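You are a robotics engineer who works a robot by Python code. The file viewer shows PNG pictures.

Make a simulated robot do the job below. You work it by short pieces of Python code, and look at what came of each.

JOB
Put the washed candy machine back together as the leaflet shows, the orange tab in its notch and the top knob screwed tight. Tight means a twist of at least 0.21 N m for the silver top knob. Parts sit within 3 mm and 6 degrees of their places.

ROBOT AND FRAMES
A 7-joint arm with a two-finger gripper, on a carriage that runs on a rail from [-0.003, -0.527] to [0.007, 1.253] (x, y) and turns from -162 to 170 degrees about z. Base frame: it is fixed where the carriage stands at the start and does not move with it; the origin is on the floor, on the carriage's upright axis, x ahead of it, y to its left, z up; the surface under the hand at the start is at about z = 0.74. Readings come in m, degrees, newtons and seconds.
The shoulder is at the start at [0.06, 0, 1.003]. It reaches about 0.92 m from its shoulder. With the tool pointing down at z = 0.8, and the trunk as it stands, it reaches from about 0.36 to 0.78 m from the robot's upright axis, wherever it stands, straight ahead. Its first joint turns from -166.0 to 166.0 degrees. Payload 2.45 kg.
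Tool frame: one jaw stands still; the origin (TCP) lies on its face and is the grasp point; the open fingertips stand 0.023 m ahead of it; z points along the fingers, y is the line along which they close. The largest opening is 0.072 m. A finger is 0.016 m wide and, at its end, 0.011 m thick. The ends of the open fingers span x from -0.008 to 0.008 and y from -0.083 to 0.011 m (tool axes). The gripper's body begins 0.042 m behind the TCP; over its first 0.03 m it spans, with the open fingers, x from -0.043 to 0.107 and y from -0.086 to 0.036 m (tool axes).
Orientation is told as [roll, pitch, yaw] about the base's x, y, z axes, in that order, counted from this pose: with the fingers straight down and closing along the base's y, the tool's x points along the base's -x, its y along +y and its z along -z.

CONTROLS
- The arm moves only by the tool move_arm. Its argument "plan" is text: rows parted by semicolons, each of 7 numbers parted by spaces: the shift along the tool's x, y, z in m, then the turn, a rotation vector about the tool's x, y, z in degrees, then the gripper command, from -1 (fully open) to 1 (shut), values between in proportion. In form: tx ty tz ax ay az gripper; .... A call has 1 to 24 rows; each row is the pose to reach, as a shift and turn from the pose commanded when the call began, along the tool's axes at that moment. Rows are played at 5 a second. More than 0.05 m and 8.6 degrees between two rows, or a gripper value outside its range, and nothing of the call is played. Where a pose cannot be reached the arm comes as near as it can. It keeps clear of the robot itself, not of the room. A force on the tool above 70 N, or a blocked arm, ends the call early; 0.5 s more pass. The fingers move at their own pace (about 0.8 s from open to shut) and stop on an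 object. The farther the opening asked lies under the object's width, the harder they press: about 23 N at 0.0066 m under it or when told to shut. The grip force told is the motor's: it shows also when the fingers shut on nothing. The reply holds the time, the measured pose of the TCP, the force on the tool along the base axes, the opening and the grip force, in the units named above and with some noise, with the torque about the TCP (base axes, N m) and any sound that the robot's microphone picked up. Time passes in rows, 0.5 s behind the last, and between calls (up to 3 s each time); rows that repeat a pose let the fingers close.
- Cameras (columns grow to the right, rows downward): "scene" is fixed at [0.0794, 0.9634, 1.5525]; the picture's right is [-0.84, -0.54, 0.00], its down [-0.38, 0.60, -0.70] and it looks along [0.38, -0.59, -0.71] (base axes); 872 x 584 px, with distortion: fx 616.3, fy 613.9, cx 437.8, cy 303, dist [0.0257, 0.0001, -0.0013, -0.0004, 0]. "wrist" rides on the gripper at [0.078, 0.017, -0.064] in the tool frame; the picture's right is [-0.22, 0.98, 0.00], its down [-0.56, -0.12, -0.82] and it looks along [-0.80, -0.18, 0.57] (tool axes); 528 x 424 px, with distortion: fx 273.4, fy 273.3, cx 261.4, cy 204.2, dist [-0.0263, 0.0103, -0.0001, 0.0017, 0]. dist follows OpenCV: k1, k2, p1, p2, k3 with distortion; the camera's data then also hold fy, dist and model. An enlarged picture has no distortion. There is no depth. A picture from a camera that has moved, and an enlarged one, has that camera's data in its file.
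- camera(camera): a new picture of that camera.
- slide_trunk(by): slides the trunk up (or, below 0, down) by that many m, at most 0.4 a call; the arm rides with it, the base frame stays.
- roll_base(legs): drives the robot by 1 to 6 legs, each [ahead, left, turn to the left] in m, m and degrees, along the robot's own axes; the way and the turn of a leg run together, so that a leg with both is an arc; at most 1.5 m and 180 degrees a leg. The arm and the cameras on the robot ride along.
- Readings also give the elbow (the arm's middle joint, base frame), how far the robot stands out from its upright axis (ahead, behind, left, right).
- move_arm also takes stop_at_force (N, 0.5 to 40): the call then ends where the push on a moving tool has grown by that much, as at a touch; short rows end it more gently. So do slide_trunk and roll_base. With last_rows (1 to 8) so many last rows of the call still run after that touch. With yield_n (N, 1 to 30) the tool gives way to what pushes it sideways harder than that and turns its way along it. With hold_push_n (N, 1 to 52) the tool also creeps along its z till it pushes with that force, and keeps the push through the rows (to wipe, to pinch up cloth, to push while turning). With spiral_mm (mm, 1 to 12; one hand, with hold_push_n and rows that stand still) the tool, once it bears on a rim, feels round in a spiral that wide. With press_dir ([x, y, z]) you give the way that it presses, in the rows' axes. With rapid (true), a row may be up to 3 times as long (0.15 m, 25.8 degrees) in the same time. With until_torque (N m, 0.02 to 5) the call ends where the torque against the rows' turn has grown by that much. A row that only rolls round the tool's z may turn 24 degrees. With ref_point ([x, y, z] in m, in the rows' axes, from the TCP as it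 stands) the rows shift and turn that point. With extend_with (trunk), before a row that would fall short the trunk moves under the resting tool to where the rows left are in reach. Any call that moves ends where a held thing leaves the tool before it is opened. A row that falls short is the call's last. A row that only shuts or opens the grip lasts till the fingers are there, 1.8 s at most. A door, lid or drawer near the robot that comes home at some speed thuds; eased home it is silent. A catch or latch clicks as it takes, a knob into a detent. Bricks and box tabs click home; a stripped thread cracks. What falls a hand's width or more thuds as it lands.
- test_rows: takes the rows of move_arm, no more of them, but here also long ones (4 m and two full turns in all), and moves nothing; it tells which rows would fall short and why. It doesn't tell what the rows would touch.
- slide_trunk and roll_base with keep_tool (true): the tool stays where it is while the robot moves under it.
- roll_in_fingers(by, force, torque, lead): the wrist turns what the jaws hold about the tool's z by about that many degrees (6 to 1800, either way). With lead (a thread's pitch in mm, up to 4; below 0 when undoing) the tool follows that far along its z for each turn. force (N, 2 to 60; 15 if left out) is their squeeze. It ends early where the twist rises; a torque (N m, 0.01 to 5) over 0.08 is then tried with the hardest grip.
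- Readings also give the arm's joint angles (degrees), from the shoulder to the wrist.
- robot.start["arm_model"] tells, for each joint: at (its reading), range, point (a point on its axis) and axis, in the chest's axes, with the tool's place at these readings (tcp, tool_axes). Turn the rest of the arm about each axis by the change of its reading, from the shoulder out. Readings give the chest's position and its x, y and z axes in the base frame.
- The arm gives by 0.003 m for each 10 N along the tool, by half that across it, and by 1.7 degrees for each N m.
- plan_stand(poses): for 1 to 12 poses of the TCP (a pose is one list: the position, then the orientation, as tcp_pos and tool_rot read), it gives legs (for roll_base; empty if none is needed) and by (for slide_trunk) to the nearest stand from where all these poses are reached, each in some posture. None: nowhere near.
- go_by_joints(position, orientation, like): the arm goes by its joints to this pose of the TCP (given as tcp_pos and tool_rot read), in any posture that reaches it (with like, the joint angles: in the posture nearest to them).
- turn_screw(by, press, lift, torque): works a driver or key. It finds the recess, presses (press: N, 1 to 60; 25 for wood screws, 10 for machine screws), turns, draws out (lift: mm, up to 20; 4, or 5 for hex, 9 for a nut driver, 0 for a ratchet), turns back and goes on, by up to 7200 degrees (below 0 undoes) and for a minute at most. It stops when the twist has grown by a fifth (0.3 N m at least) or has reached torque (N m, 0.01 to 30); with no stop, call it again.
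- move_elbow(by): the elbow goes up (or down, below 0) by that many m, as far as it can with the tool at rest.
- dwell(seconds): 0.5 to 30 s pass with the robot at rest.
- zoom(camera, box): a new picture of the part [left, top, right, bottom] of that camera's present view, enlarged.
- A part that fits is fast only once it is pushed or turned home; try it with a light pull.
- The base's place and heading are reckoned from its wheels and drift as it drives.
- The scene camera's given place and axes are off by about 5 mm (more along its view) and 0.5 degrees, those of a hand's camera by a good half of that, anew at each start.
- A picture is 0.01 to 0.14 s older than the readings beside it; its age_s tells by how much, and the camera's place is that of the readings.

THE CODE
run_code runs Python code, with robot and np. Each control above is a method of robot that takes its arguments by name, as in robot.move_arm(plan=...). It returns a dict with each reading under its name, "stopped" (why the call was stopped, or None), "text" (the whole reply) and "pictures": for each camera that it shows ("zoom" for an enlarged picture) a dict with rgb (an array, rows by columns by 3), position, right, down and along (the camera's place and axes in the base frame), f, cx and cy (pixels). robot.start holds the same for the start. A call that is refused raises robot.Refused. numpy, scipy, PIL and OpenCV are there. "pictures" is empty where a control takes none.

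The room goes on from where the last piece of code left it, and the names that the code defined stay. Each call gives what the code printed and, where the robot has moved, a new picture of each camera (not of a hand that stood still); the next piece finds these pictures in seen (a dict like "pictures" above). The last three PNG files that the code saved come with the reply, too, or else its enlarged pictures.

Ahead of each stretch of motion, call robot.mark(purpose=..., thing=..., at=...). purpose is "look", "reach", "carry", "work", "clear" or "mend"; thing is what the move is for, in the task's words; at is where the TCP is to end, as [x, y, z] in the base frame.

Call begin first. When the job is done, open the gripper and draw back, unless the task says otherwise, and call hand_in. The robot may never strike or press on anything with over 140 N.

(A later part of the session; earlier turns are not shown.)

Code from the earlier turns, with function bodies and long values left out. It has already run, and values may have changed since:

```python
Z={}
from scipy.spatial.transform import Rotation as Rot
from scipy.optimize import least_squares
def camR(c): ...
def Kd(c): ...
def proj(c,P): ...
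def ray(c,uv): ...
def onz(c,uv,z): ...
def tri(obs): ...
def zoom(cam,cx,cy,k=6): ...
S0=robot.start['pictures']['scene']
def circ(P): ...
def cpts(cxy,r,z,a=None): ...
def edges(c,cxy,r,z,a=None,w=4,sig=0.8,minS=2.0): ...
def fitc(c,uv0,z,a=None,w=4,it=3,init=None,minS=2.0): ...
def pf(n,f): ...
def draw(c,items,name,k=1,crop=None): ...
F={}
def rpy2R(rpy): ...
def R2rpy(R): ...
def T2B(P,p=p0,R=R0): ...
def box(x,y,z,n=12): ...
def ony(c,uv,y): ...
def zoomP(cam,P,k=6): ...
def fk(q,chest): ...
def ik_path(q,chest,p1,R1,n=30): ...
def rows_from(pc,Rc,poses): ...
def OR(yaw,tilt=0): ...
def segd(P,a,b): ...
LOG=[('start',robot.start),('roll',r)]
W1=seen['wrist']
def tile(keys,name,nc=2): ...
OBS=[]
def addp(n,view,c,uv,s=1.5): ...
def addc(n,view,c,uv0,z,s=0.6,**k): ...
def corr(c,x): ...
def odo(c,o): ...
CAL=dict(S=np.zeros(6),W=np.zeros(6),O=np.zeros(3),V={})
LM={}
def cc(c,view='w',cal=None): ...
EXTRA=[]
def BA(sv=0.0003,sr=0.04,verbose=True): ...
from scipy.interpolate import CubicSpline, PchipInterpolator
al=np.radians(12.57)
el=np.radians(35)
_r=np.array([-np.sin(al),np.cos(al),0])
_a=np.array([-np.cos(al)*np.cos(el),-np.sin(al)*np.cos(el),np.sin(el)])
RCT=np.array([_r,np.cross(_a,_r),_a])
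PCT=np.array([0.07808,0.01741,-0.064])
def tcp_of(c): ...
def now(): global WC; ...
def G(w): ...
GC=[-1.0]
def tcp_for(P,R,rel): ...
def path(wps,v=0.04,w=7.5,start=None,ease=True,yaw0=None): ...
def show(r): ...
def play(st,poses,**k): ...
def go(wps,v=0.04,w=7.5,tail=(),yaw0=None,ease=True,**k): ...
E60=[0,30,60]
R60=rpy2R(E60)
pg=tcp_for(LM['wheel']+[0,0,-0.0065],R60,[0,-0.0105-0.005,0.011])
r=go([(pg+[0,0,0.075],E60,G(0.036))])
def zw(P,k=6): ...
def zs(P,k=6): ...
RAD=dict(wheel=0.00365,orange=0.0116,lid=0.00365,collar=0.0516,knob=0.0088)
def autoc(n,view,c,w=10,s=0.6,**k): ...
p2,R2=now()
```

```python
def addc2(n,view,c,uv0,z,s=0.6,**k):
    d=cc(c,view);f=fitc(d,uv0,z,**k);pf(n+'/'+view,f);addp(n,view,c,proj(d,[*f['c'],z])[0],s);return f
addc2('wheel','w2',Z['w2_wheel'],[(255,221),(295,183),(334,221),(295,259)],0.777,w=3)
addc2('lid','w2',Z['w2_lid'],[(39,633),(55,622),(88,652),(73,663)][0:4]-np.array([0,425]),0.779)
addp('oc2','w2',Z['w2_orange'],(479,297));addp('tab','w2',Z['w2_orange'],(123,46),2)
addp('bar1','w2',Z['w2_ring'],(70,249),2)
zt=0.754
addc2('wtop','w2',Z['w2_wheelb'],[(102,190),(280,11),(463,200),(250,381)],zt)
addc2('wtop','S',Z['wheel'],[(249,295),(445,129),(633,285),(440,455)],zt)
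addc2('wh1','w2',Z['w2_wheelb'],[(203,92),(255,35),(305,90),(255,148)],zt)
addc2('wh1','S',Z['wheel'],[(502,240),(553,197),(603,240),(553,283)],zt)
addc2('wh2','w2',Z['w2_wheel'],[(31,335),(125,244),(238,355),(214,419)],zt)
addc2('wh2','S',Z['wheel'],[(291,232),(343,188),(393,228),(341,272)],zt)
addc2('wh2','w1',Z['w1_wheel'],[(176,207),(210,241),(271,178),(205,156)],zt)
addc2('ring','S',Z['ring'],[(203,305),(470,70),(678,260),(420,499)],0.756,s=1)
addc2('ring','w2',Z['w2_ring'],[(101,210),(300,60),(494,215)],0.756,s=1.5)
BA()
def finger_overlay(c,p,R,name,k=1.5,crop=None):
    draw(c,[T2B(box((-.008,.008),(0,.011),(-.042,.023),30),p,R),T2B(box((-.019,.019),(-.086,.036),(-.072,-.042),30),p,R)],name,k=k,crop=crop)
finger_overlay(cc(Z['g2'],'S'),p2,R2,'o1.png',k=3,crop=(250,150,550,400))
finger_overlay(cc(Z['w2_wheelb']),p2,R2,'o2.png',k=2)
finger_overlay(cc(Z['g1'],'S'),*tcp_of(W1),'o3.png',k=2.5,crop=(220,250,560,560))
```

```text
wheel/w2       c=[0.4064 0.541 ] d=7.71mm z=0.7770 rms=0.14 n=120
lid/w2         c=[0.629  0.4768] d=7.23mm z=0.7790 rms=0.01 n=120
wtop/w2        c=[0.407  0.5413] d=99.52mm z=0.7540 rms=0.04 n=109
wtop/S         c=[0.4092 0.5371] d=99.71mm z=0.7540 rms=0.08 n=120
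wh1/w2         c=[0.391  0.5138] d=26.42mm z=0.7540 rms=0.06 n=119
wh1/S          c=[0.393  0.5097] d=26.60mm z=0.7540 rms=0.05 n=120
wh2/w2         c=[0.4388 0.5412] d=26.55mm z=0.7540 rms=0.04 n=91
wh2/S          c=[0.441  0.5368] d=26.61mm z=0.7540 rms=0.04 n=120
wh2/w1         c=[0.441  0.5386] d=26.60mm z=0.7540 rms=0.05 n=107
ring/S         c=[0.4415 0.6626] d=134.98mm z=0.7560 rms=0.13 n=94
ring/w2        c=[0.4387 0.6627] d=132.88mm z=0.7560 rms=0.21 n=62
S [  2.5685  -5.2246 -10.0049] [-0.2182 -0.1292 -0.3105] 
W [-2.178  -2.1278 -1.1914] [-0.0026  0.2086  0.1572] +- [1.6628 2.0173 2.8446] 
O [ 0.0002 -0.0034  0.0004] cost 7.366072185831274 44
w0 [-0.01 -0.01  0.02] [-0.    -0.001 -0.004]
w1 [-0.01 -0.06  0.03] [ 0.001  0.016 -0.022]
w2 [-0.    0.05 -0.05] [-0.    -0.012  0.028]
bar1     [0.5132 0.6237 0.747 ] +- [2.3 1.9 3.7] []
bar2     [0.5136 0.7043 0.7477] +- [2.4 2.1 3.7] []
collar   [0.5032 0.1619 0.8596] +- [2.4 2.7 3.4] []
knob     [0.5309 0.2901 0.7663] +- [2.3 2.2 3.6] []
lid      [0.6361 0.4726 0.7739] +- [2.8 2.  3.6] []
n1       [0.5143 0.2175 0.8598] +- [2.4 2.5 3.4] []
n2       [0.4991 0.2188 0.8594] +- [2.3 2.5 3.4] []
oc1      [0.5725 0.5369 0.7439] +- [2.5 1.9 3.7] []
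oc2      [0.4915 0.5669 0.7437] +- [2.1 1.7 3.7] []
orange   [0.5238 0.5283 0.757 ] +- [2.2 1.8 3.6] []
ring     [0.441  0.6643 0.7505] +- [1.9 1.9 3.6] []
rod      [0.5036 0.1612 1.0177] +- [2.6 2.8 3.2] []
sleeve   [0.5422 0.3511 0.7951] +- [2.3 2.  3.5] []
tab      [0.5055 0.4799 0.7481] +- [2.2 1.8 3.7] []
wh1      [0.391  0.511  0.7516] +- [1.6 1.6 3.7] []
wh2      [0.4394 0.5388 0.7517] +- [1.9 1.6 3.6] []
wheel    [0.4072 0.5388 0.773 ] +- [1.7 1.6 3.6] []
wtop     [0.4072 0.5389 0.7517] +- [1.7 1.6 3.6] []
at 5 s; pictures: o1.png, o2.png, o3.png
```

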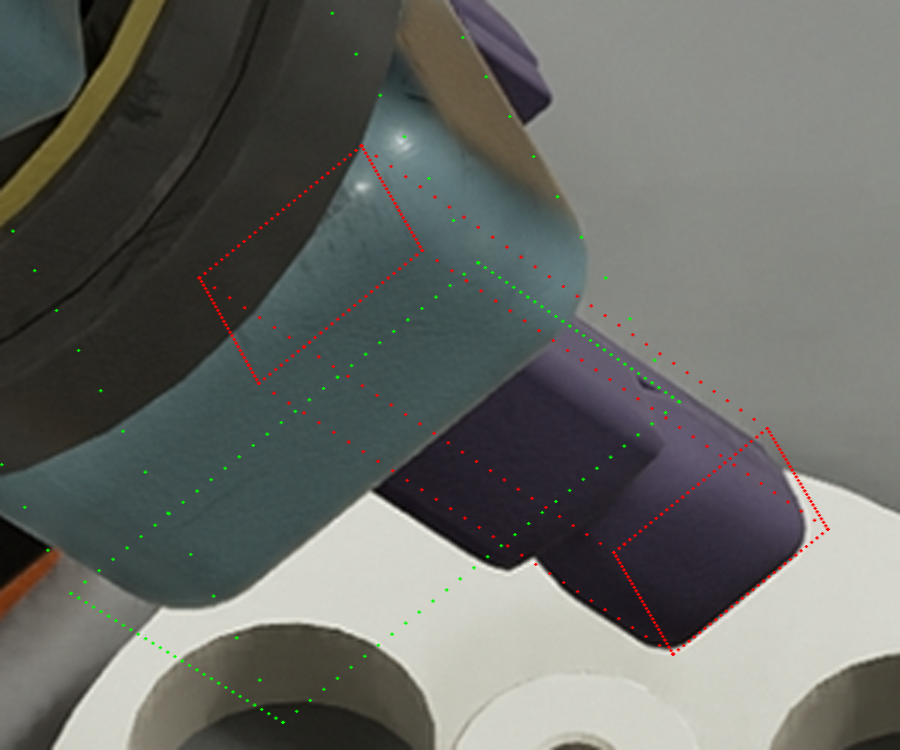

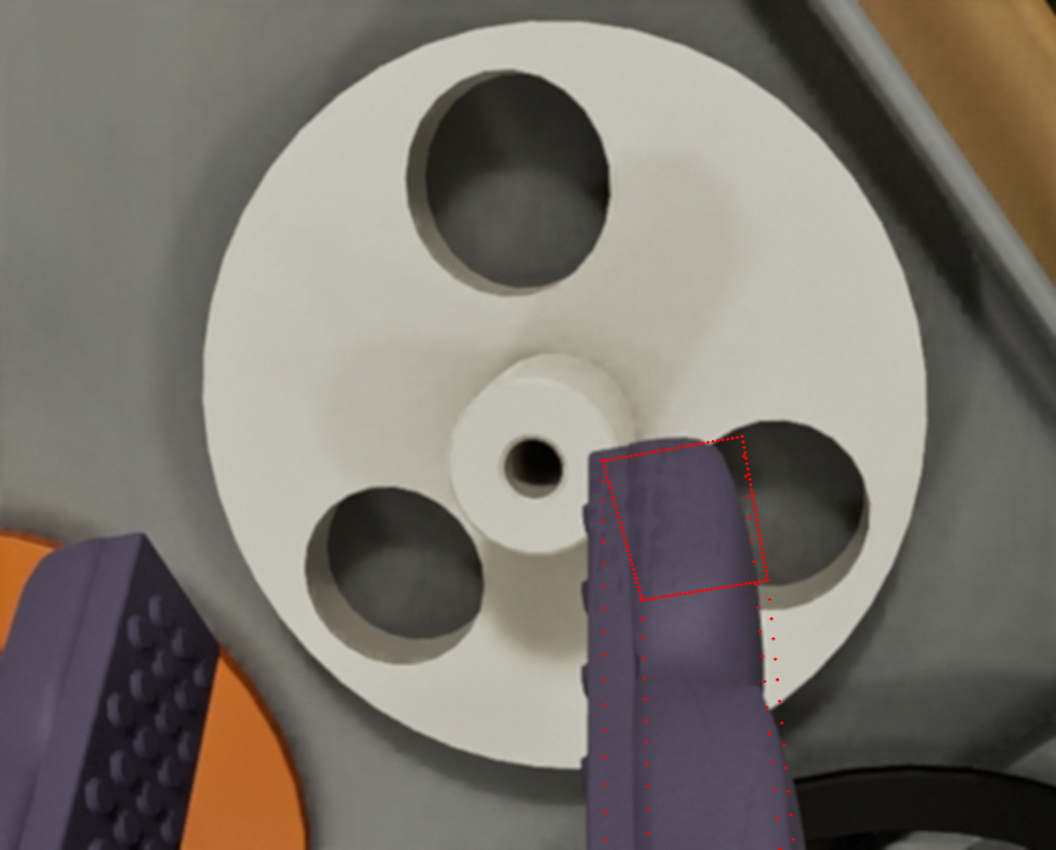

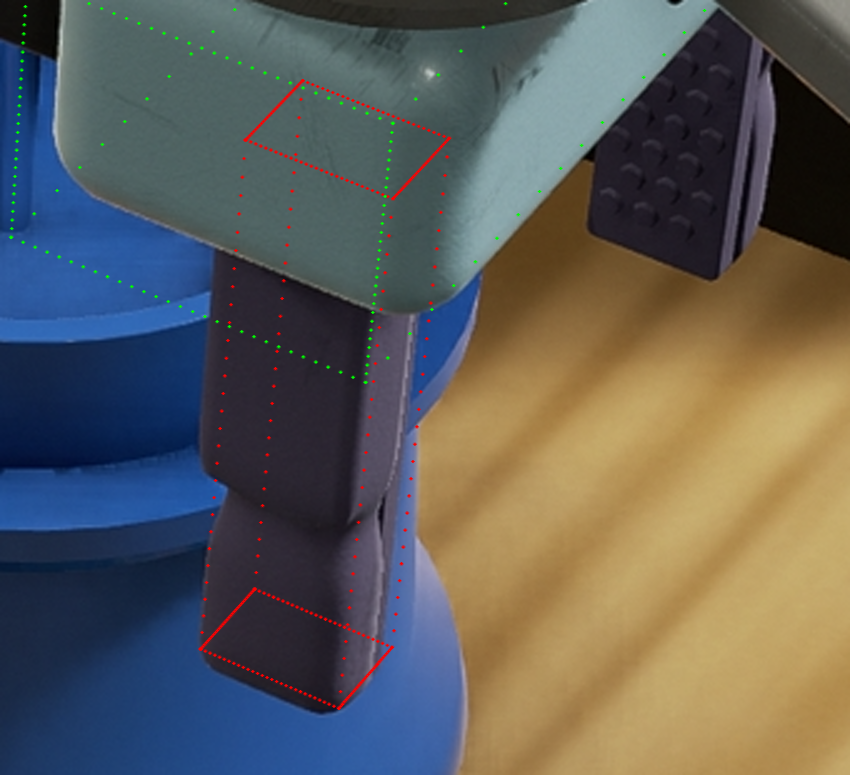

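```python
TOBS=[]
def addt(view,c,pR,Pt,uv,mm=0.5):
    P=T2B(Pt,*pR)[0];TOBS.append((view,c,P,np.array(uv,float),mm*1e-3*c['f']/np.linalg.norm(P-c['position'])))
pr1=tcp_of(W1)
addt('S',Z['g1'],pr1,(-.008,-.072,.023),(455.3,342.3));addt('S',Z['g1'],pr1,(.008,-.072,.023),(506.5,362.5))
addt('w',Z['w1_base'],pr1,(.008,-.072,.023),(165,215.5));addt('w',Z['w1_base'],pr1,(-.008,-.072,.023),(235.5,282))
addt('w',Z['w2_orange'],(p2,R2),(.008,-.0375,.023),(356,34),.7);addt('w',Z['w2_orange'],(p2,R2),(-.008,-.0375,.023),(415,120),.7)
addt('w',Z['w2_wheel'],(p2,R2),(.008,0,.023),(358,206))
EXTRA[:]=[lambda cal,L:np.concatenate([(proj(cc(c,v,cal),P)[0]-uv)/s for v,c,P,uv,s in TOBS])]
BA();print(EXTRA[0](CAL,LM).round(1))
def fitz(c,cxy,r,z,a,w=5,free_r=False):
    for it in range(3):
        e=edges(c,cxy,r,z,a,w if it==0 else 3)
        def f(x):
            P=onz(c,e,x[0]);return np.hypot(*(P[:,:2]-cxy).T)-(x[1] if free_r else r)
        s=least_squares(f,[z,r],loss='cauchy',f_scale=0.00015,x_scale=0.001);z=s.x[0];r=s.x[1] if free_r else r
    return z,r,np.median(abs(s.fun))*1e3,len(e)
c=cc(Z['wheel'],'S');f=fitc(c,[(249,295),(445,129),(633,285),(440,455)],LM['wtop'][2]);pf('wtop',f)
print('wheel bottom',fitz(c,f['c'],f['r'],f['z']-0.012,np.linspace(70,150,50)))
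f=fitc(c,[(502,240),(553,197),(603,240),(553,283)],LM['wtop'][2]);print('hole bottom',fitz(c,f['c'],f['r'],f['z']-0.012,np.linspace(270,340,50)))
pf('hub',fitc(c,[(397,240),(440,203),(481,238),(440,275)],LM['wheel'][2]))
pf('hub',fitc(cc(Z['w2_wheel']),[(198,225),(295,118),(300,323)],LM['wheel'][2],a=np.linspace(-70,80,60)))
```

```text
S [  4.0154  -7.4413 -11.803 ] [-0.3262 -0.2252 -0.461 ] 
W [-0.6692 -0.8708 -2.9481] [0.0372 0.2733 0.0448] +- [0.5046 0.4166 0.8219] 
O [ 0.0009 -0.0033  0.0004] cost 12.537099224359155 44
w0 [-0.    0.05 -0.01] [-0.004  0.001 -0.   ]
w1 [-0.08 -0.1  -0.  ] [ 0.007  0.005 -0.021]
w2 [-0.04  0.09 -0.06] [-0.003 -0.01   0.023]
bar1     [0.5117 0.6252 0.7492] +- [1.2 0.8 1.8] []
bar2     [0.5119 0.7057 0.7498] +- [1.2 1.  1.8] []
collar   [0.503  0.1639 0.8616] +- [1.5 1.2 1.4] []
knob     [0.5303 0.292  0.7683] +- [1.4 0.8 1.5] []
lid      [0.6348 0.4746 0.7759] +- [1.4 0.7 1.5] []
n1       [0.5139 0.2195 0.8618] +- [1.4 1.1 1.4] []
n2       [0.4988 0.2207 0.8614] +- [1.4 1.1 1.4] []
oc1      [0.5711 0.5387 0.7459] +- [1.3 0.7 1.7] []
oc2      [0.4901 0.5684 0.746 ] +- [1.  0.6 1.6] []
orange   [0.5224 0.53   0.7593] +- [1.1 0.6 1.5] []
ring     [0.4394 0.6655 0.7527] +- [0.9 0.8 1.5] []
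rod      [0.5035 0.1633 1.0197] +- [1.3 1.3 0.9] []
sleeve   [0.5414 0.353  0.797 ] +- [1.4 0.7 1.5] []
tab      [0.5042 0.4816 0.7504] +- [1.2 0.6 1.7] []
wh1      [0.3898 0.5125 0.7542] +- [0.7 0.5 1.7] []
wh2      [0.438  0.5403 0.7542] +- [0.8 0.5 1.5] []
wheel    [0.4059 0.5401 0.7756] +- [0.7 0.4 1.5] []
wtop     [0.4059 0.5403 0.7543] +- [0.7 0.5 1.6] []
[-0.4 -0.5  0.6  0.  -0.3 -1.2  0.7  1.5  0.6 -0.7  1.1  0.8 -1.  -0.4]
wtop           c=[0.4059 0.5403] d=100.39mm z=0.7543 rms=0.05 n=119
wheel bottom (np.float64(0.7422853827125876), np.float64(0.050194234101799615), np.float64(0.027094602814945606), 50)
hole bottom (np.float64(0.7422404437683442), np.float64(0.013389925318421746), np.float64(0.028271643453434483), 50)
hub            c=[0.4058 0.5399] d=21.55mm z=0.7756 rms=0.16 n=111
hub            c=[0.4053 0.5403] d=22.32mm z=0.7756 rms=0.12 n=60
at 5 s; pictures: none, as the robot has not moved
```

```python
Pw=np.array([0.4058,0.5402,0.7596])
pg=tcp_for(Pw,R60,[-0.004,-0.011-0.0008,0.023])
robot.mark(purpose='reach',thing='white wheel',at=pg.tolist())
r=go([(pg+[0,0,0.022]+R60[:,1]*0.003,E60,G(0.036)),(pg,E60,G(0.036))],v=0.02)
p3,R3=now()
Z['w3_wheel']=zw(LM['wheel'],3);Z['w3_wheelb']=zw(LM['wtop'],1.4);Z['g3']=zs(p3,6)
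tile(['w3_wheel','w3_wheelb'],'t1.png');tile(['g3'],'t3.png',1)
```

```text
time: 7.0 | tcp_pos: [0.401, 0.5541, 0.7829] | tool_rot: [0.2, 29.9, 60.1] | wrist_force: [-0.3, -0.3, -0.1] | wrist_torque: [0.0, -0.02, 0.04] | width: 0.0375 | gripper_force: 0.0 |  q [-22.2, 51.3, 18.2, 112.4, -49.3, 61.2, -11.6] stopped: None
  >> ["joints allow a turn about the tool's z of: [330.0, -170.0]"]
  at [0.4014 0.5527 0.7846] [ 0.17 29.92 60.16] err mm [ 1.8 -0.3  3.1] rows 6
at 7 s; pictures: scene, wrist, t1.png, t3.png
```

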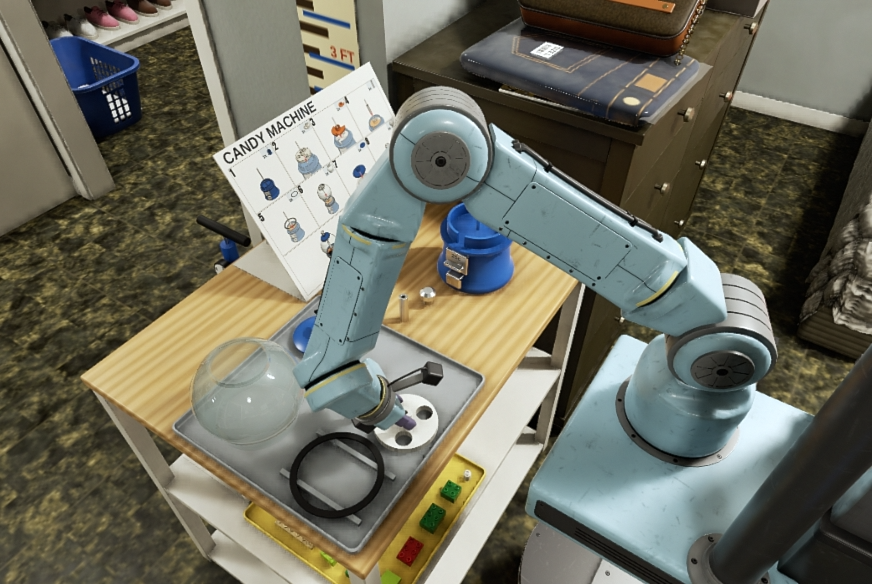

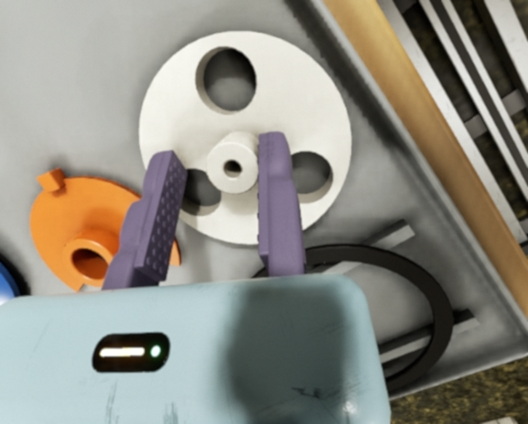

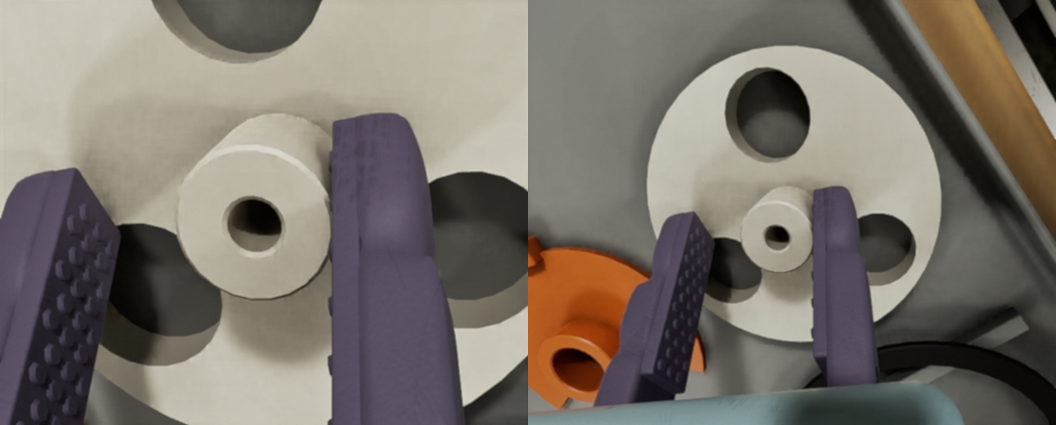

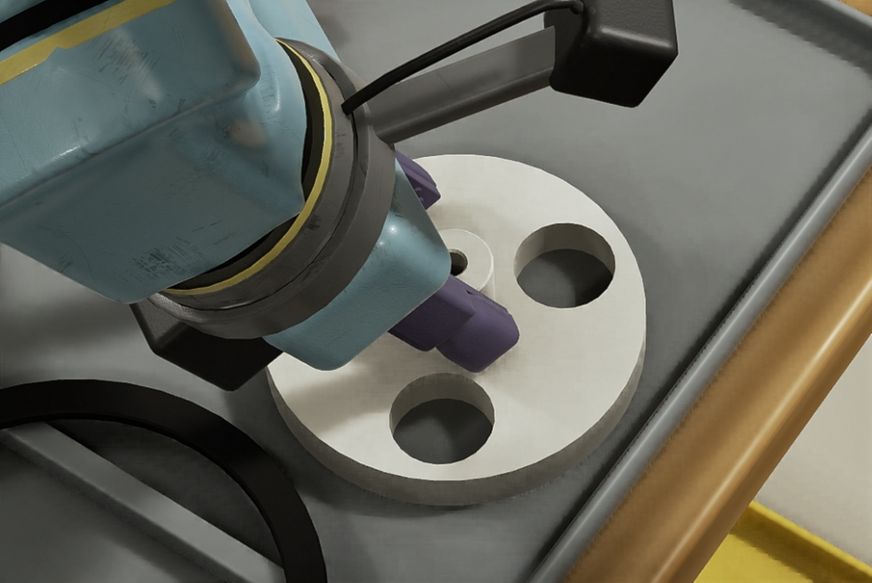

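```python
RAD.update(wtop=0.0502,wh1=0.0134,wh2=0.0134,ring=0.0678,orange=0.0117)
p3b,_=now();print(p3,p3b)
Z['w3_orange']=zw([0.51,0.51,0.755],3)
autoc('wtop','w3',Z['w3_wheelb']);autoc('wh1','w3',Z['w3_wheelb'],w=4);autoc('wheel','w3',Z['w3_wheel'],w=4,s=1.5);autoc('orange','w3',Z['w3_orange'],w=5,s=1.5)
BA(sv=0.001,sr=0.1)
for n,rr in LOG:
    print(n,fk(rr['joint angles'],np.zeros(3))[0]@np.array(rr['chest axes'])+rr['chest position'],rr['tcp_pos'],rr['chest position'],rr['robot x, y, heading'])
tile(['w3_orange'],'t1.png',1)
```

```text
[0.4014 0.5527 0.7846] [0.4014 0.5527 0.7846]
wtop/w3        c=[0.4079 0.5403] d=102.37mm z=0.7543 rms=0.07 n=104
wh1/w3         c=[0.3915 0.512 ] d=27.13mm z=0.7542 rms=0.05 n=116
wheel/w3       c=[0.4067 0.5396] d=6.77mm z=0.7756 rms=0.18 n=70
orange/w3      c=[0.5255 0.5307] d=23.67mm z=0.7593 rms=0.08 n=99
S [  3.5094  -6.3845 -11.9373] [-0.2364 -0.2091 -0.3277] 
W [-0.6494 -1.0281 -3.0226] [-0.0754  0.2723  0.1598] +- [0.5546 0.5095 0.9468] 
O [ 0.0004 -0.0033  0.0009] cost 21.745594994300305 48
w0 [-0.07  0.21 -0.01] [-0.009  0.002 -0.011]
w1 [-0.45 -0.18  0.04] [-0.017  0.036 -0.058]
w2 [-0.65  0.42 -0.54] [-0.035 -0.04  -0.023]
w3 [ 0.46 -0.23  0.01] [ 0.058 -0.003  0.128]
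bar1     [0.5125 0.6251 0.7501] +- [1.6 1.1 2. ] []
bar2     [0.5127 0.7056 0.7506] +- [1.6 1.3 2. ] []
collar   [0.5027 0.164  0.8626] +- [1.6 1.7 1.7] []
knob     [0.5304 0.2922 0.7695] +- [1.7 1.3 2. ] []
lid      [0.6352 0.4743 0.777 ] +- [1.9 1.  1.8] []
n1       [0.5138 0.2196 0.8628] +- [1.6 1.6 1.7] []
n2       [0.4986 0.2209 0.8624] +- [1.6 1.6 1.7] []
oc1      [0.5717 0.5385 0.7469] +- [1.7 1.  2. ] []
oc2      [0.4909 0.5683 0.7467] +- [1.4 0.9 1.9] []
orange   [0.5231 0.5299 0.7602] +- [1.4 0.8 1.8] [('w3', [-1.1, -2.3])]
ring     [0.4403 0.6656 0.7535] +- [1.3 1.2 1.8] []
rod      [0.503  0.1634 1.0204] +- [1.5 1.8 1.2] []
sleeve   [0.5415 0.3531 0.7982] +- [1.7 1.1 1.9] []
tab      [0.5049 0.4815 0.7512] +- [1.5 0.8 2. ] []
wh1      [0.3906 0.5123 0.7544] +- [1.  0.8 1.9] []
wh2      [0.4389 0.5402 0.7546] +- [1.2 0.8 1.8] []
wheel    [0.4067 0.5401 0.7758] +- [1.  0.8 1.7] [('w3', [-1.4, 5.3])]
wtop     [0.4068 0.5403 0.7547] +- [1.  0.8 1.8] [('w3', [0.4, -0.8])]
start [0.3213 0.0678 1.0606] [0.3206, 0.0694, 1.0607] [0.0001, -0.0013, 1.0017] [0.0004, 0.0018, -0.1]
roll [0.3229 0.4276 1.0632] [0.324, 0.4256, 1.0625] [0.0009, 0.3626, 1.0043] [0.0018, 0.3602, -0.7]
move [0.3944 0.5561 0.8561] [0.3955, 0.5555, 0.8536] [0.0009, 0.3631, 1.0043] [0.0023, 0.3612, -0.8]
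move [0.4003 0.5537 0.7844] [0.401, 0.5541, 0.7829] [0.0008, 0.3631, 1.0043] [0.0023, 0.3612, -0.8]
at 7 s; pictures: t1.png
```

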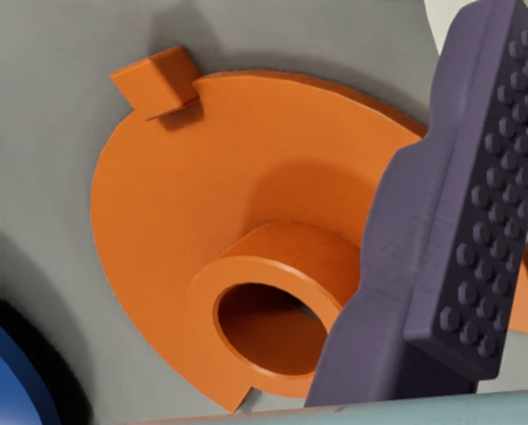

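```python
ROBS=[]
OBS[:]=[o for o in OBS if not (o[0]=='wheel' and o[1] in('w2','w3'))]
addp('wheel','w2',Z['w2_wheel'],(294.5,221),1.5);addp('wheel','w3',Z['w3_wheel'],(253.5,226.5),1.5);addp('tab','w3',Z['w3_orange'],(146,88.5),2)
def addr(n,view,c,uv,r0=None):
    d=cc(c,view);z=LM[n][2];f=fitc(d,None,z,init=(onz(d,uv,z)[:2],r0 or RAD[n]),w=5,it=3)
    ROBS.append((n,view,c,f['r']/np.linalg.norm(np.r_[f['c'],z]-d['position'])));return f
for n,v,c,uv,s in OBS:
    if n in('wtop','wh1','wh2','collar'): pf(n+v,addr(n,v,c,uv))
def rres(cal,L):
    out=[]
    for n in sorted({o[0] for o in ROBS}):
        if n not in L: continue
        o=[x for x in ROBS if x[0]==n];d=np.array([np.linalg.norm(L[n]-cc(c,v,cal)['position']) for _,v,c,_ in o])
        rr=d*np.array([x[3] for x in o]);w=np.array([x[2]['f'] for x in o])/d/0.3
        out+=list((rr-(rr*w*w).sum()/(w*w).sum())*w)
    return np.array(out)
EXTRA.append(rres)
BA(sv=0.0012,sr=0.08);print(rres(CAL,LM).round(1),EXTRA[0](CAL,LM).round(1))
def vpose(c,v): return tcp_of(corr(c,CAL['V'][v]))
for v,c in[('w1',W1),('w2',Z['w2_wheel']),('w3',Z['w3_wheel'])]:print(v,tcp_of(c)[0],vpose(c,v)[0],R2rpy(vpose(c,v)[1]))
print('cmd delta',pg-p2)
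```

```text
collarS        c=[0.5028 0.164 ] d=104.34mm z=0.8626 rms=0.09 n=114
collarw0       c=[0.5027 0.1641] d=104.35mm z=0.8626 rms=0.08 n=114
wtopw2         c=[0.4067 0.5403] d=100.64mm z=0.7547 rms=0.04 n=109
wtopS          c=[0.4066 0.5403] d=100.42mm z=0.7547 rms=0.04 n=119
wh1w2          c=[0.3906 0.5124] d=26.75mm z=0.7544 rms=0.07 n=119
wh1S           c=[0.3906 0.5124] d=26.80mm z=0.7544 rms=0.04 n=120
wh2w2          c=[0.4389 0.5402] d=26.85mm z=0.7546 rms=0.04 n=91
wh2S           c=[0.4388 0.5401] d=26.80mm z=0.7546 rms=0.04 n=120
wh2w1          c=[0.4388 0.5401] d=26.67mm z=0.7546 rms=0.05 n=107
wtopw3         c=[0.4071 0.5404] d=101.86mm z=0.7547 rms=0.07 n=103
wh1w3          c=[0.3907 0.5123] d=27.04mm z=0.7544 rms=0.05 n=116
S [ 3.6485 -7.2141 -9.3237] [-0.268  -0.1948 -0.3103] 
W [-0.2315 -1.1981 -2.9082] [-0.1273  0.1087  0.1391] +- [0.5363 0.5027 0.9818] 
O [ 0.0002 -0.0021  0.002 ] cost 17.7951536796569 49
w0 [-0.06  0.37 -0.14] [-0.     0.007 -0.002]
w1 [ 0.3  -0.25 -0.04] [ 0.008  0.039 -0.039]
w2 [-0.93  0.37 -0.87] [0.013 0.028 0.024]
w3 [ 0.48 -1.04  0.3 ] [-0.019 -0.083  0.036]
bar1     [0.512  0.6242 0.7511] +- [1.7 1.2 2.1] []
bar2     [0.5124 0.7044 0.7515] +- [1.8 1.4 2.1] []
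collar   [0.5019 0.1649 0.8633] +- [1.7 1.8 1.8] []
knob     [0.5296 0.2924 0.7703] +- [1.8 1.4 2.1] []
lid      [0.6342 0.4739 0.778 ] +- [2.  1.  1.9] []
n1       [0.5129 0.2203 0.8635] +- [1.7 1.7 1.8] []
n2       [0.4978 0.2215 0.8631] +- [1.6 1.7 1.8] []
oc1      [0.571  0.538  0.7479] +- [1.8 1.  2.1] []
oc2      [0.4903 0.5678 0.7478] +- [1.5 1.  2. ] []
orange   [0.5224 0.5294 0.7611] +- [1.5 0.9 1.8] [('w3', [-2.9, -0.6])]
ring     [0.44   0.6646 0.7545] +- [1.4 1.2 1.9] []
rod      [0.502  0.1645 1.0208] +- [1.5 1.9 1.3] []
sleeve   [0.5407 0.3532 0.799 ] +- [1.8 1.2 2. ] []
tab      [0.5044 0.4812 0.7517] +- [1.5 0.9 2. ] []
wh1      [0.3903 0.5121 0.7557] +- [1.1 0.8 1.9] []
wh2      [0.4384 0.5398 0.7559] +- [1.2 0.9 1.8] []
wheel    [0.4063 0.5398 0.7773] +- [1.1 0.8 1.8] []
wtop     [0.4063 0.5399 0.756 ] +- [1.1 0.9 1.8] []
[-0.1  0.2 -0.3  0.4 -0.1  0.2  0.1 -0.6 -0.4 -0.3  0.9] [-0.4 -0.4  0.7  0.1 -0.4 -0.9  0.7  1.6  0.4 -0.6  1.   0.8 -1.3 -0.5]
w1 [0.3243 0.425  1.0626] [0.3242 0.4254 1.0624] [-0.003   0.0084 -0.7034]
w2 [0.3953 0.5542 0.8542] [0.3958 0.5536 0.8552] [ 0.0805 30.0464 60.1227]
w3 [0.4014 0.5527 0.7846] [0.4007 0.5523 0.7839] [ 0.1018 29.9008 60.0588]
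cmd delta [ 0.0043 -0.0011 -0.0727]
at 7 s; pictures: none, as the robot has not moved
```

```python
CMD=[np.array([0.4006,0.5526,0.7837]),rpy2R([0.03,29.98,60.04])]
DL=[]
def play(poses,**k):
    for i in range(0,len(poses),24):
        part=poses[i:i+24]
        r=robot.move_arm(plan=rows_from(*CMD,part),**k);LOG.append(('move',r));GC[0]=part[-1][2];show(r)
        if r['stopped']:
            p,R=now();CMD[:]=[(p+np.array(r['tcp_pos']))/2,R];print('  CMD resynced');break
        CMD[:]=[np.array(part[-1][0]),part[-1][1]]
    p,R=now();pk=fk(r['joint angles'],np.zeros(3))[0]@np.array(r['chest axes'])+r['chest position']
    DL.append((CMD[0].copy(),p-CMD[0],np.array(r['tcp_pos'])-CMD[0],pk-CMD[0]))
    print('  cmd',CMD[0],'rot',R2rpy(R).round(2),'cam-cmd',(DL[-1][1]*1e3).round(1),'tcp-cmd',(DL[-1][2]*1e3).round(1),'fk-cmd',(DL[-1][3]*1e3).round(1),'rows',len(poses))
    return r
def show(r):
    print(' | '.join(f'{k}: {r.get(k)}' for k in('time','wrist_force','wrist_torque','width','gripper_force','joint angles','stopped')))
    ex=[l for l in r['text'].split('\n') if l.split(':')[0] not in robot.start and not l.startswith('joints allow')]
    if ex:print('  >>',ex)
def mk(wps,v=0.04,w=7.5,tail=(),yaw0=None,ease=True,start=None):
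    st,poses=path(wps,v,w,start=start or tuple(CMD),yaw0=yaw0,ease=ease)
    return poses+[(poses[-1][0],poses[-1][1],g) for g in tail]
def go(wps,v=0.04,w=7.5,tail=(),yaw0=None,ease=True,**k):
    return play(mk(wps,v,w,tail,yaw0,ease),**k)
UP=np.array([0,0,1.]);LEAN=np.array([0.5,0.866,0])
pg=CMD[0]-0.001*UP
r=play([(pg,R60,G(0.026)),(pg,R60,1.0)])
offW=pg-np.array([0.4063,0.5399,0.744])   # TCP from the wheel's bottom centre
if 0.017<r['width']<0.024:
    pt=LM['rod']+offW+0.031*LEAN+0.011*UP
    robot.mark(purpose='carry',thing='white wheel',at=(np.r_[LM['rod'][:2],0.838]+offW).tolist())
    r=go([(pg+[0.003,-0.008,0.06],E60,1),(np.array([0.47,0.36,1.03]),E60,1),(pt+[0,0.05,0.008],E60,1),(pt,E60,1)])
    p4=CMD[0].copy()
    Z['w4_rod']=zw(LM['rod'],4);Z['w4_wheel']=zw(p4-offW+0.012*UP,1.8);Z['w4_hub']=zw(p4-offW+0.033*UP,5);Z['g4']=zs(p4-offW,6)
    tile(['w4_rod','w4_wheel','w4_hub'],'t1.png');tile(['g4'],'t3.png',1)
```

```text
time: 7.7 | wrist_force: [-0.4, 0.1, 3.6] | wrist_torque: [0.02, -0.06, -0.01] | width: 0.0202 | gripper_force: 23.2 | joint angles: [-22.3, 51.3, 18.2, 112.3, -49.3, 61.2, -11.6] | stopped: None
  cmd [0.4006 0.5526 0.7827] rot [ 0.14 29.9  60.15] cam-cmd [1.1 0.  1.6] tcp-cmd [ 0.6  1.4 -0.2] fk-cmd [0.  2.  1.9] rows 2
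time: 11.2 | wrist_force: [-0.7, 0.0, -0.6] | wrist_torque: [0.0, -0.02, -0.02] | width: 0.0202 | gripper_force: 22.6 | joint angles: [13.5, 24.5, 7.0, 95.6, -57.9, 89.6, -81.7] | stopped: None
  cmd [0.5118 0.2041 1.0705] rot [ 0.14 29.98 60.16] cam-cmd [ 1.  -3.2  0.6] tcp-cmd [ 0.5 -2.1 -0.5] fk-cmd [-0.2 -1.6 -0.7] rows 15
at 11 s; pictures: scene, wrist, t1.png, t3.png
```

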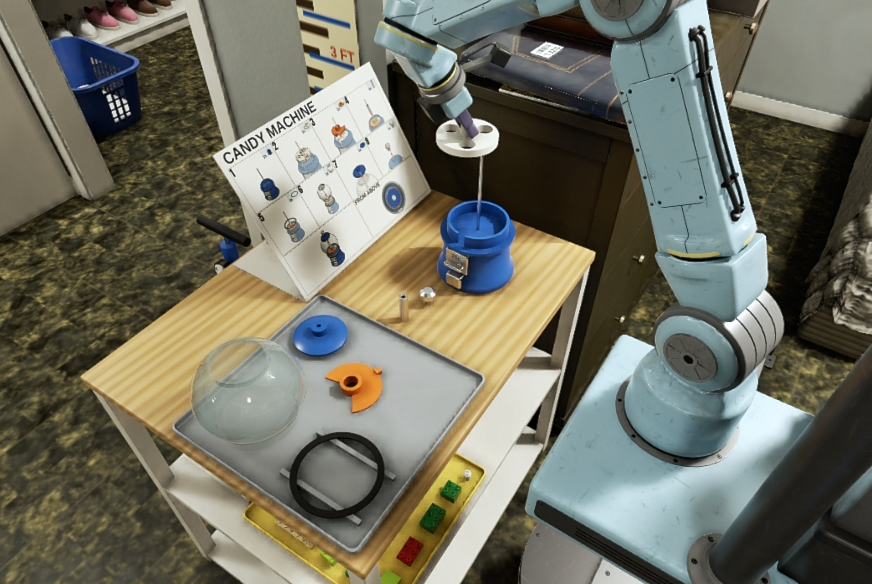

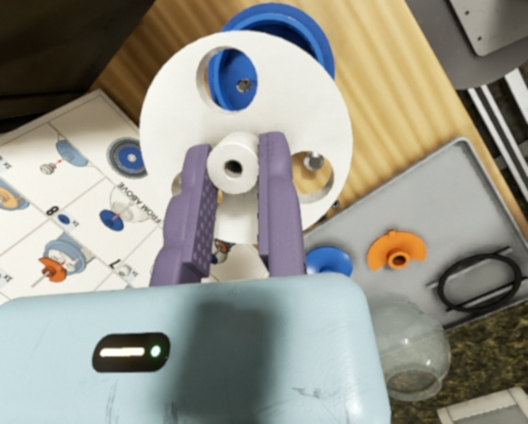

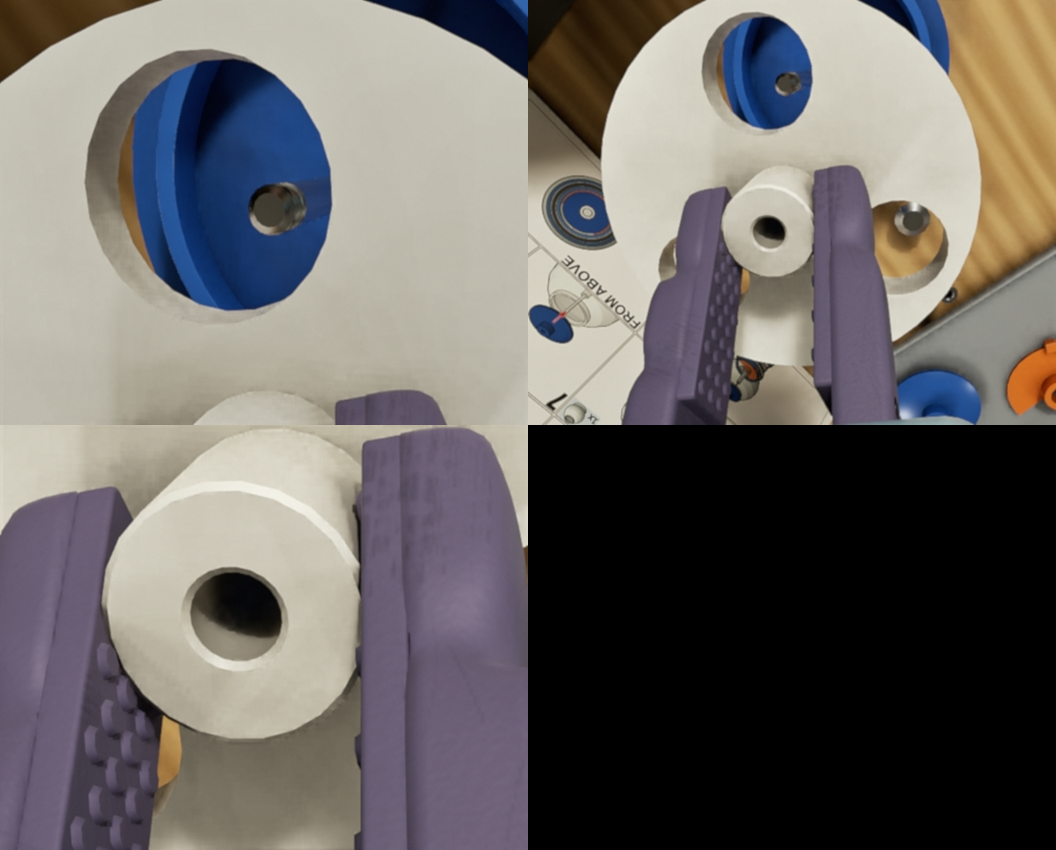

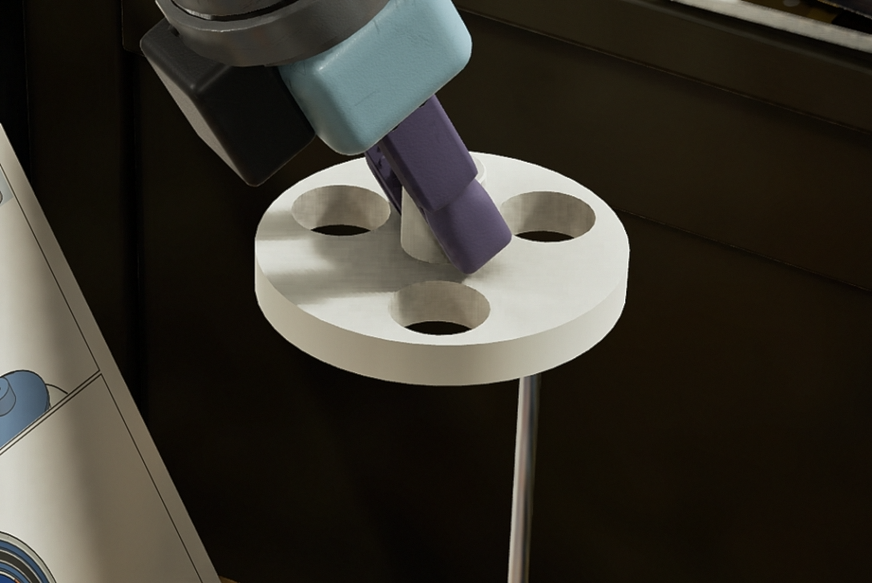

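```python
Z['w4_rod6']=zw(LM['rod'],6);Z['w4_knob']=zw(LM['knob'],6);Z['w4_orange']=zw(LM['orange'],6);Z['w4_ring']=zw(LM['ring'],5)
RAD['rod']=0.0023
autoc('rod','w4',Z['w4_rod6'],w=6) if False else addp('rod','w4',Z['w4_rod'],(268.5,209),1)
autoc('knob','w4',Z['w4_knob'],w=7);autoc('orange','w4',Z['w4_orange'],w=7,s=1)
zt=(p4-offW)[2]+0.012
for n,v,k,uv in [('wtop4','S','g4',[(255,245),(440,345),(630,250),(500,156)]),('wtop4','w4','w4_wheel',[(73,160),(453,175),(130,35),(400,305)]),('wh14','S','g4',[(499,216),(547,191),(596,217),(548,242)]),('wh14','w4','w4_rod',[(85,185),(205,50),(331,185),(220,323)])]:
    f=addc2(n,v,Z[k],uv,zt);LM[n]=np.r_[f['c'],zt];addr(n,v,Z[k],OBS[-1][3],f['r'])
EXTRA.append(lambda cal,L:np.r_[(L['rod']-L['collar'])[:2]/0.0003,(L['oc1']-L['oc2'])[2]/0.0003,(L['bar1']-L['bar2'])[2]/0.0004])
BA(sv=0.001,sr=0.08);print(rres(CAL,LM).round(1))
print(vpose(Z['w4_rod'],'w4')[0]-p4,R2rpy(vpose(Z['w4_rod'],'w4')[1]))
def fit3d(sets,P0,r0):
    """sets: (cam, edge px, dz along axis, radius index)"""
    def f(x):
        n=np.array([x[3],x[4],1.]);n/=np.linalg.norm(n);out=[]
        for c,e,dz,k in sets:
            C=x[:3]+dz*n;v=ray(c,e);t=((C-c['position'])@n)/(v@n);P=c['position']+v*t[:,None]
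            out.append(np.linalg.norm(P-C,axis=1)-x[5+k])
        return np.concatenate(out)
    s=least_squares(f,np.r_[P0,0,0,r0],loss='cauchy',f_scale=0.00015,x_scale=0.001)
    print('3d centre',s.x[:3],'tilt deg',np.degrees(s.x[3:5]).round(2),'d',(s.x[5:]*2e3).round(2),'med',np.median(abs(s.fun))*1e3)
    return s.x
sets=[(cc(Z[k],v),edges(cc(Z[k],v),LM['wtop4'][:2],0.0501,LM['wtop4'][2]),0,0) for k,v in[('g4','S'),('w4_wheel','w4')]]
x=fit3d(sets,LM['wtop4'],[0.05]);print('rod - wheel',LM['rod']-x[:3])
```

```text
knob/w4        c=[0.5289 0.2918] d=17.46mm z=0.7703 rms=0.09 n=118
orange/w4      c=[0.5215 0.5284] d=23.29mm z=0.7611 rms=0.08 n=120
wtop4/S        c=[0.5192 0.1872] d=100.21mm z=1.0438 rms=0.07 n=108
wtop4/w4       c=[0.518  0.1884] d=100.06mm z=1.0438 rms=0.07 n=85
wh14/S         c=[0.5029 0.1596] d=26.62mm z=1.0438 rms=0.08 n=103
wh14/w4        c=[0.5018 0.1609] d=26.70mm z=1.0438 rms=0.05 n=119
S [ 3.7556 -6.9155 -8.5908] [-0.2466 -0.1931 -0.3186] 
W [-0.1095 -1.2253 -3.1069] [-0.154   0.084   0.1296] +- [0.4741 0.3638 0.8187] 
O [ 0.0002 -0.0019  0.0021] cost 19.40352463207517 56
w0 [-0.04  0.26 -0.1 ] [-0.012 -0.004 -0.018]
w1 [ 0.27 -0.31  0.03] [ 0.019  0.041 -0.041]
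w2 [-0.98  0.19 -0.78] [0.02  0.028 0.028]
w3 [ 0.39 -1.15  0.29] [-0.012 -0.08   0.039]
w4 [-0.15  0.63 -0.27] [-0.015 -0.002  0.008]
bar1     [0.5116 0.624  0.7515] +- [1.1 1.  1.5] []
bar2     [0.5122 0.7041 0.7516] +- [1.2 1.1 1.5] []
collar   [0.5018 0.1649 0.8634] +- [0.9 0.9 1.1] []
knob     [0.5295 0.2923 0.7704] +- [0.9 0.8 1.3] []
lid      [0.6339 0.4738 0.7783] +- [1.1 0.8 1.3] []
n1       [0.5128 0.2204 0.8636] +- [1.  0.9 1.2] []
n2       [0.4977 0.2216 0.8632] +- [0.9 0.9 1.2] []
oc1      [0.5707 0.5378 0.7482] +- [1.1 0.8 1.4] []
oc2      [0.49   0.5676 0.7482] +- [0.9 0.8 1.4] []
orange   [0.5221 0.5293 0.7614] +- [0.9 0.8 1.2] [('w3', [-2.9, -0.7])]
ring     [0.4398 0.6643 0.7547] +- [1.  1.  1.4] []
rod      [0.5018 0.1647 1.0209] +- [0.9 0.9 0.9] []
sleeve   [0.5406 0.3531 0.7991] +- [0.9 0.7 1.2] []
tab      [0.5042 0.4811 0.752 ] +- [1.  0.7 1.4] []
wh1      [0.3901 0.512  0.7561] +- [0.7 0.7 1.3] []
wh14     [0.502  0.1613 1.0448] +- [0.9 0.9 0.9] []
wh2      [0.4382 0.5396 0.7562] +- [0.7 0.7 1.2] []
wheel    [0.4061 0.5397 0.7776] +- [0.7 0.7 1.2] []
wtop     [0.4062 0.5397 0.7563] +- [0.7 0.7 1.2] []
wtop4    [0.5182 0.1887 1.0447] +- [0.9 0.9 0.8] []
[-0.2  0.3 -0.3  0.4 -0.2 -0.4  0.2  0.1  0.1 -0.6 -0.5 -0.2  0.9  0.2 -0.1]
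[ 0.0014 -0.0029  0.0011] [ 0.1429 29.9639 60.1481]
3d centre [0.5182 0.1887 1.0447] tilt deg [ 0.01 -0.01] d [99.95] med 0.0503107901016972
rod - wheel [-0.0165 -0.024  -0.0239]
at 11 s; pictures: 079_zoom.png, 080_zoom.png, 081_zoom.png
```

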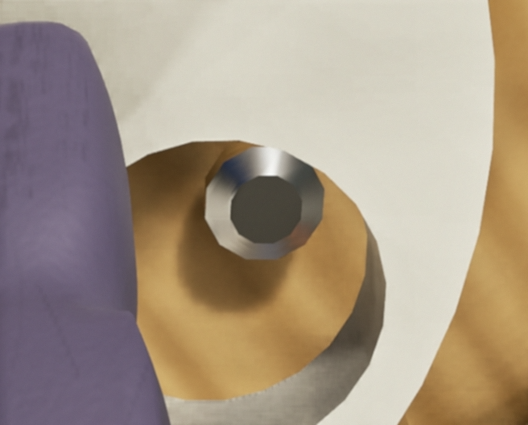

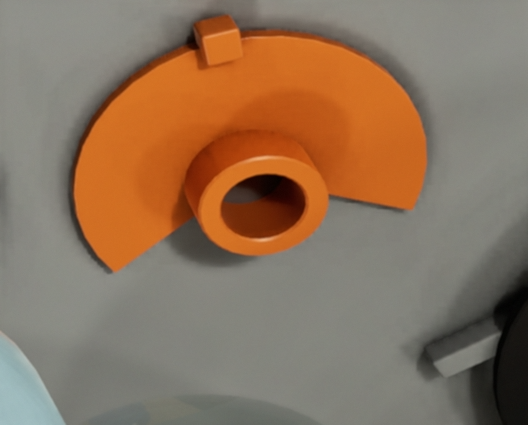

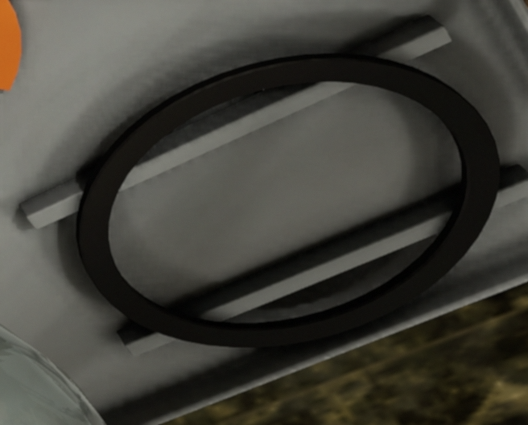

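```python
p5=p4+[-0.0165,-0.024,-0.009]
r=go([(p5,E60,1)],v=0.018)
def relocate(view,c0,items,sv=0.002):
    """pose of one wrist view from known landmarks; items: (P,cam,uv,sigma)"""
    def f(x): return np.r_[np.concatenate([(proj(corr(c,CAL['W']+x),P)[0]-uv)/s for P,c,uv,s in items]),x[:3]/sv,x[3:]/np.radians(0.06)]
    s=least_squares(f,np.zeros(6),x_scale=0.001);CAL['V'][view]=s.x;return s
exp=LM['wtop4']+p5-p4
Z['g5']=zs(exp,6);Z['w5_wheel']=zw(exp,1.8);Z['w5_orange']=zw(LM['orange']);Z['w5_base']=zw(LM['collar']-0.03*LEAN,3)
f1=fitc(cc(Z['g5'],'S'),None,exp[2],init=(exp[:2],0.05),w=8);pf('scene',f1)
f2=fitc(cc(Z['w5_wheel']),None,exp[2],init=(exp[:2],0.05),w=8);pf('wrist',f2)
print(exp,LM['rod'])
tile(['w5_wheel','w5_orange','w5_base'],'t1.png');tile(['g5'],'t3.png',1)
```

```text
time: 12.2 | wrist_force: [0.7, -0.8, -0.4] | wrist_torque: [0.01, -0.02, -0.01] | width: 0.0202 | gripper_force: 22.8 | joint angles: [16.2, 23.7, 6.3, 99.0, -57.1, 84.9, -81.1] | stopped: None
  cmd [0.4953 0.1801 1.0615] rot [ 0.12 29.96 60.07] cam-cmd [ 0.1 -2.2 -2.4] tcp-cmd [ 1.6 -1.4 -1.2] fk-cmd [ 0.4 -2.2 -2.5] rows 4
scene          c=[0.5008 0.1686] d=99.59mm z=1.0357 rms=0.06 n=104
wrist          c=[0.5    0.1647] d=98.50mm z=1.0357 rms=0.14 n=49
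[0.5017 0.1647 1.0357] [0.5018 0.1647 1.0209]
at 12 s; pictures: scene, wrist, t1.png, t3.png
```

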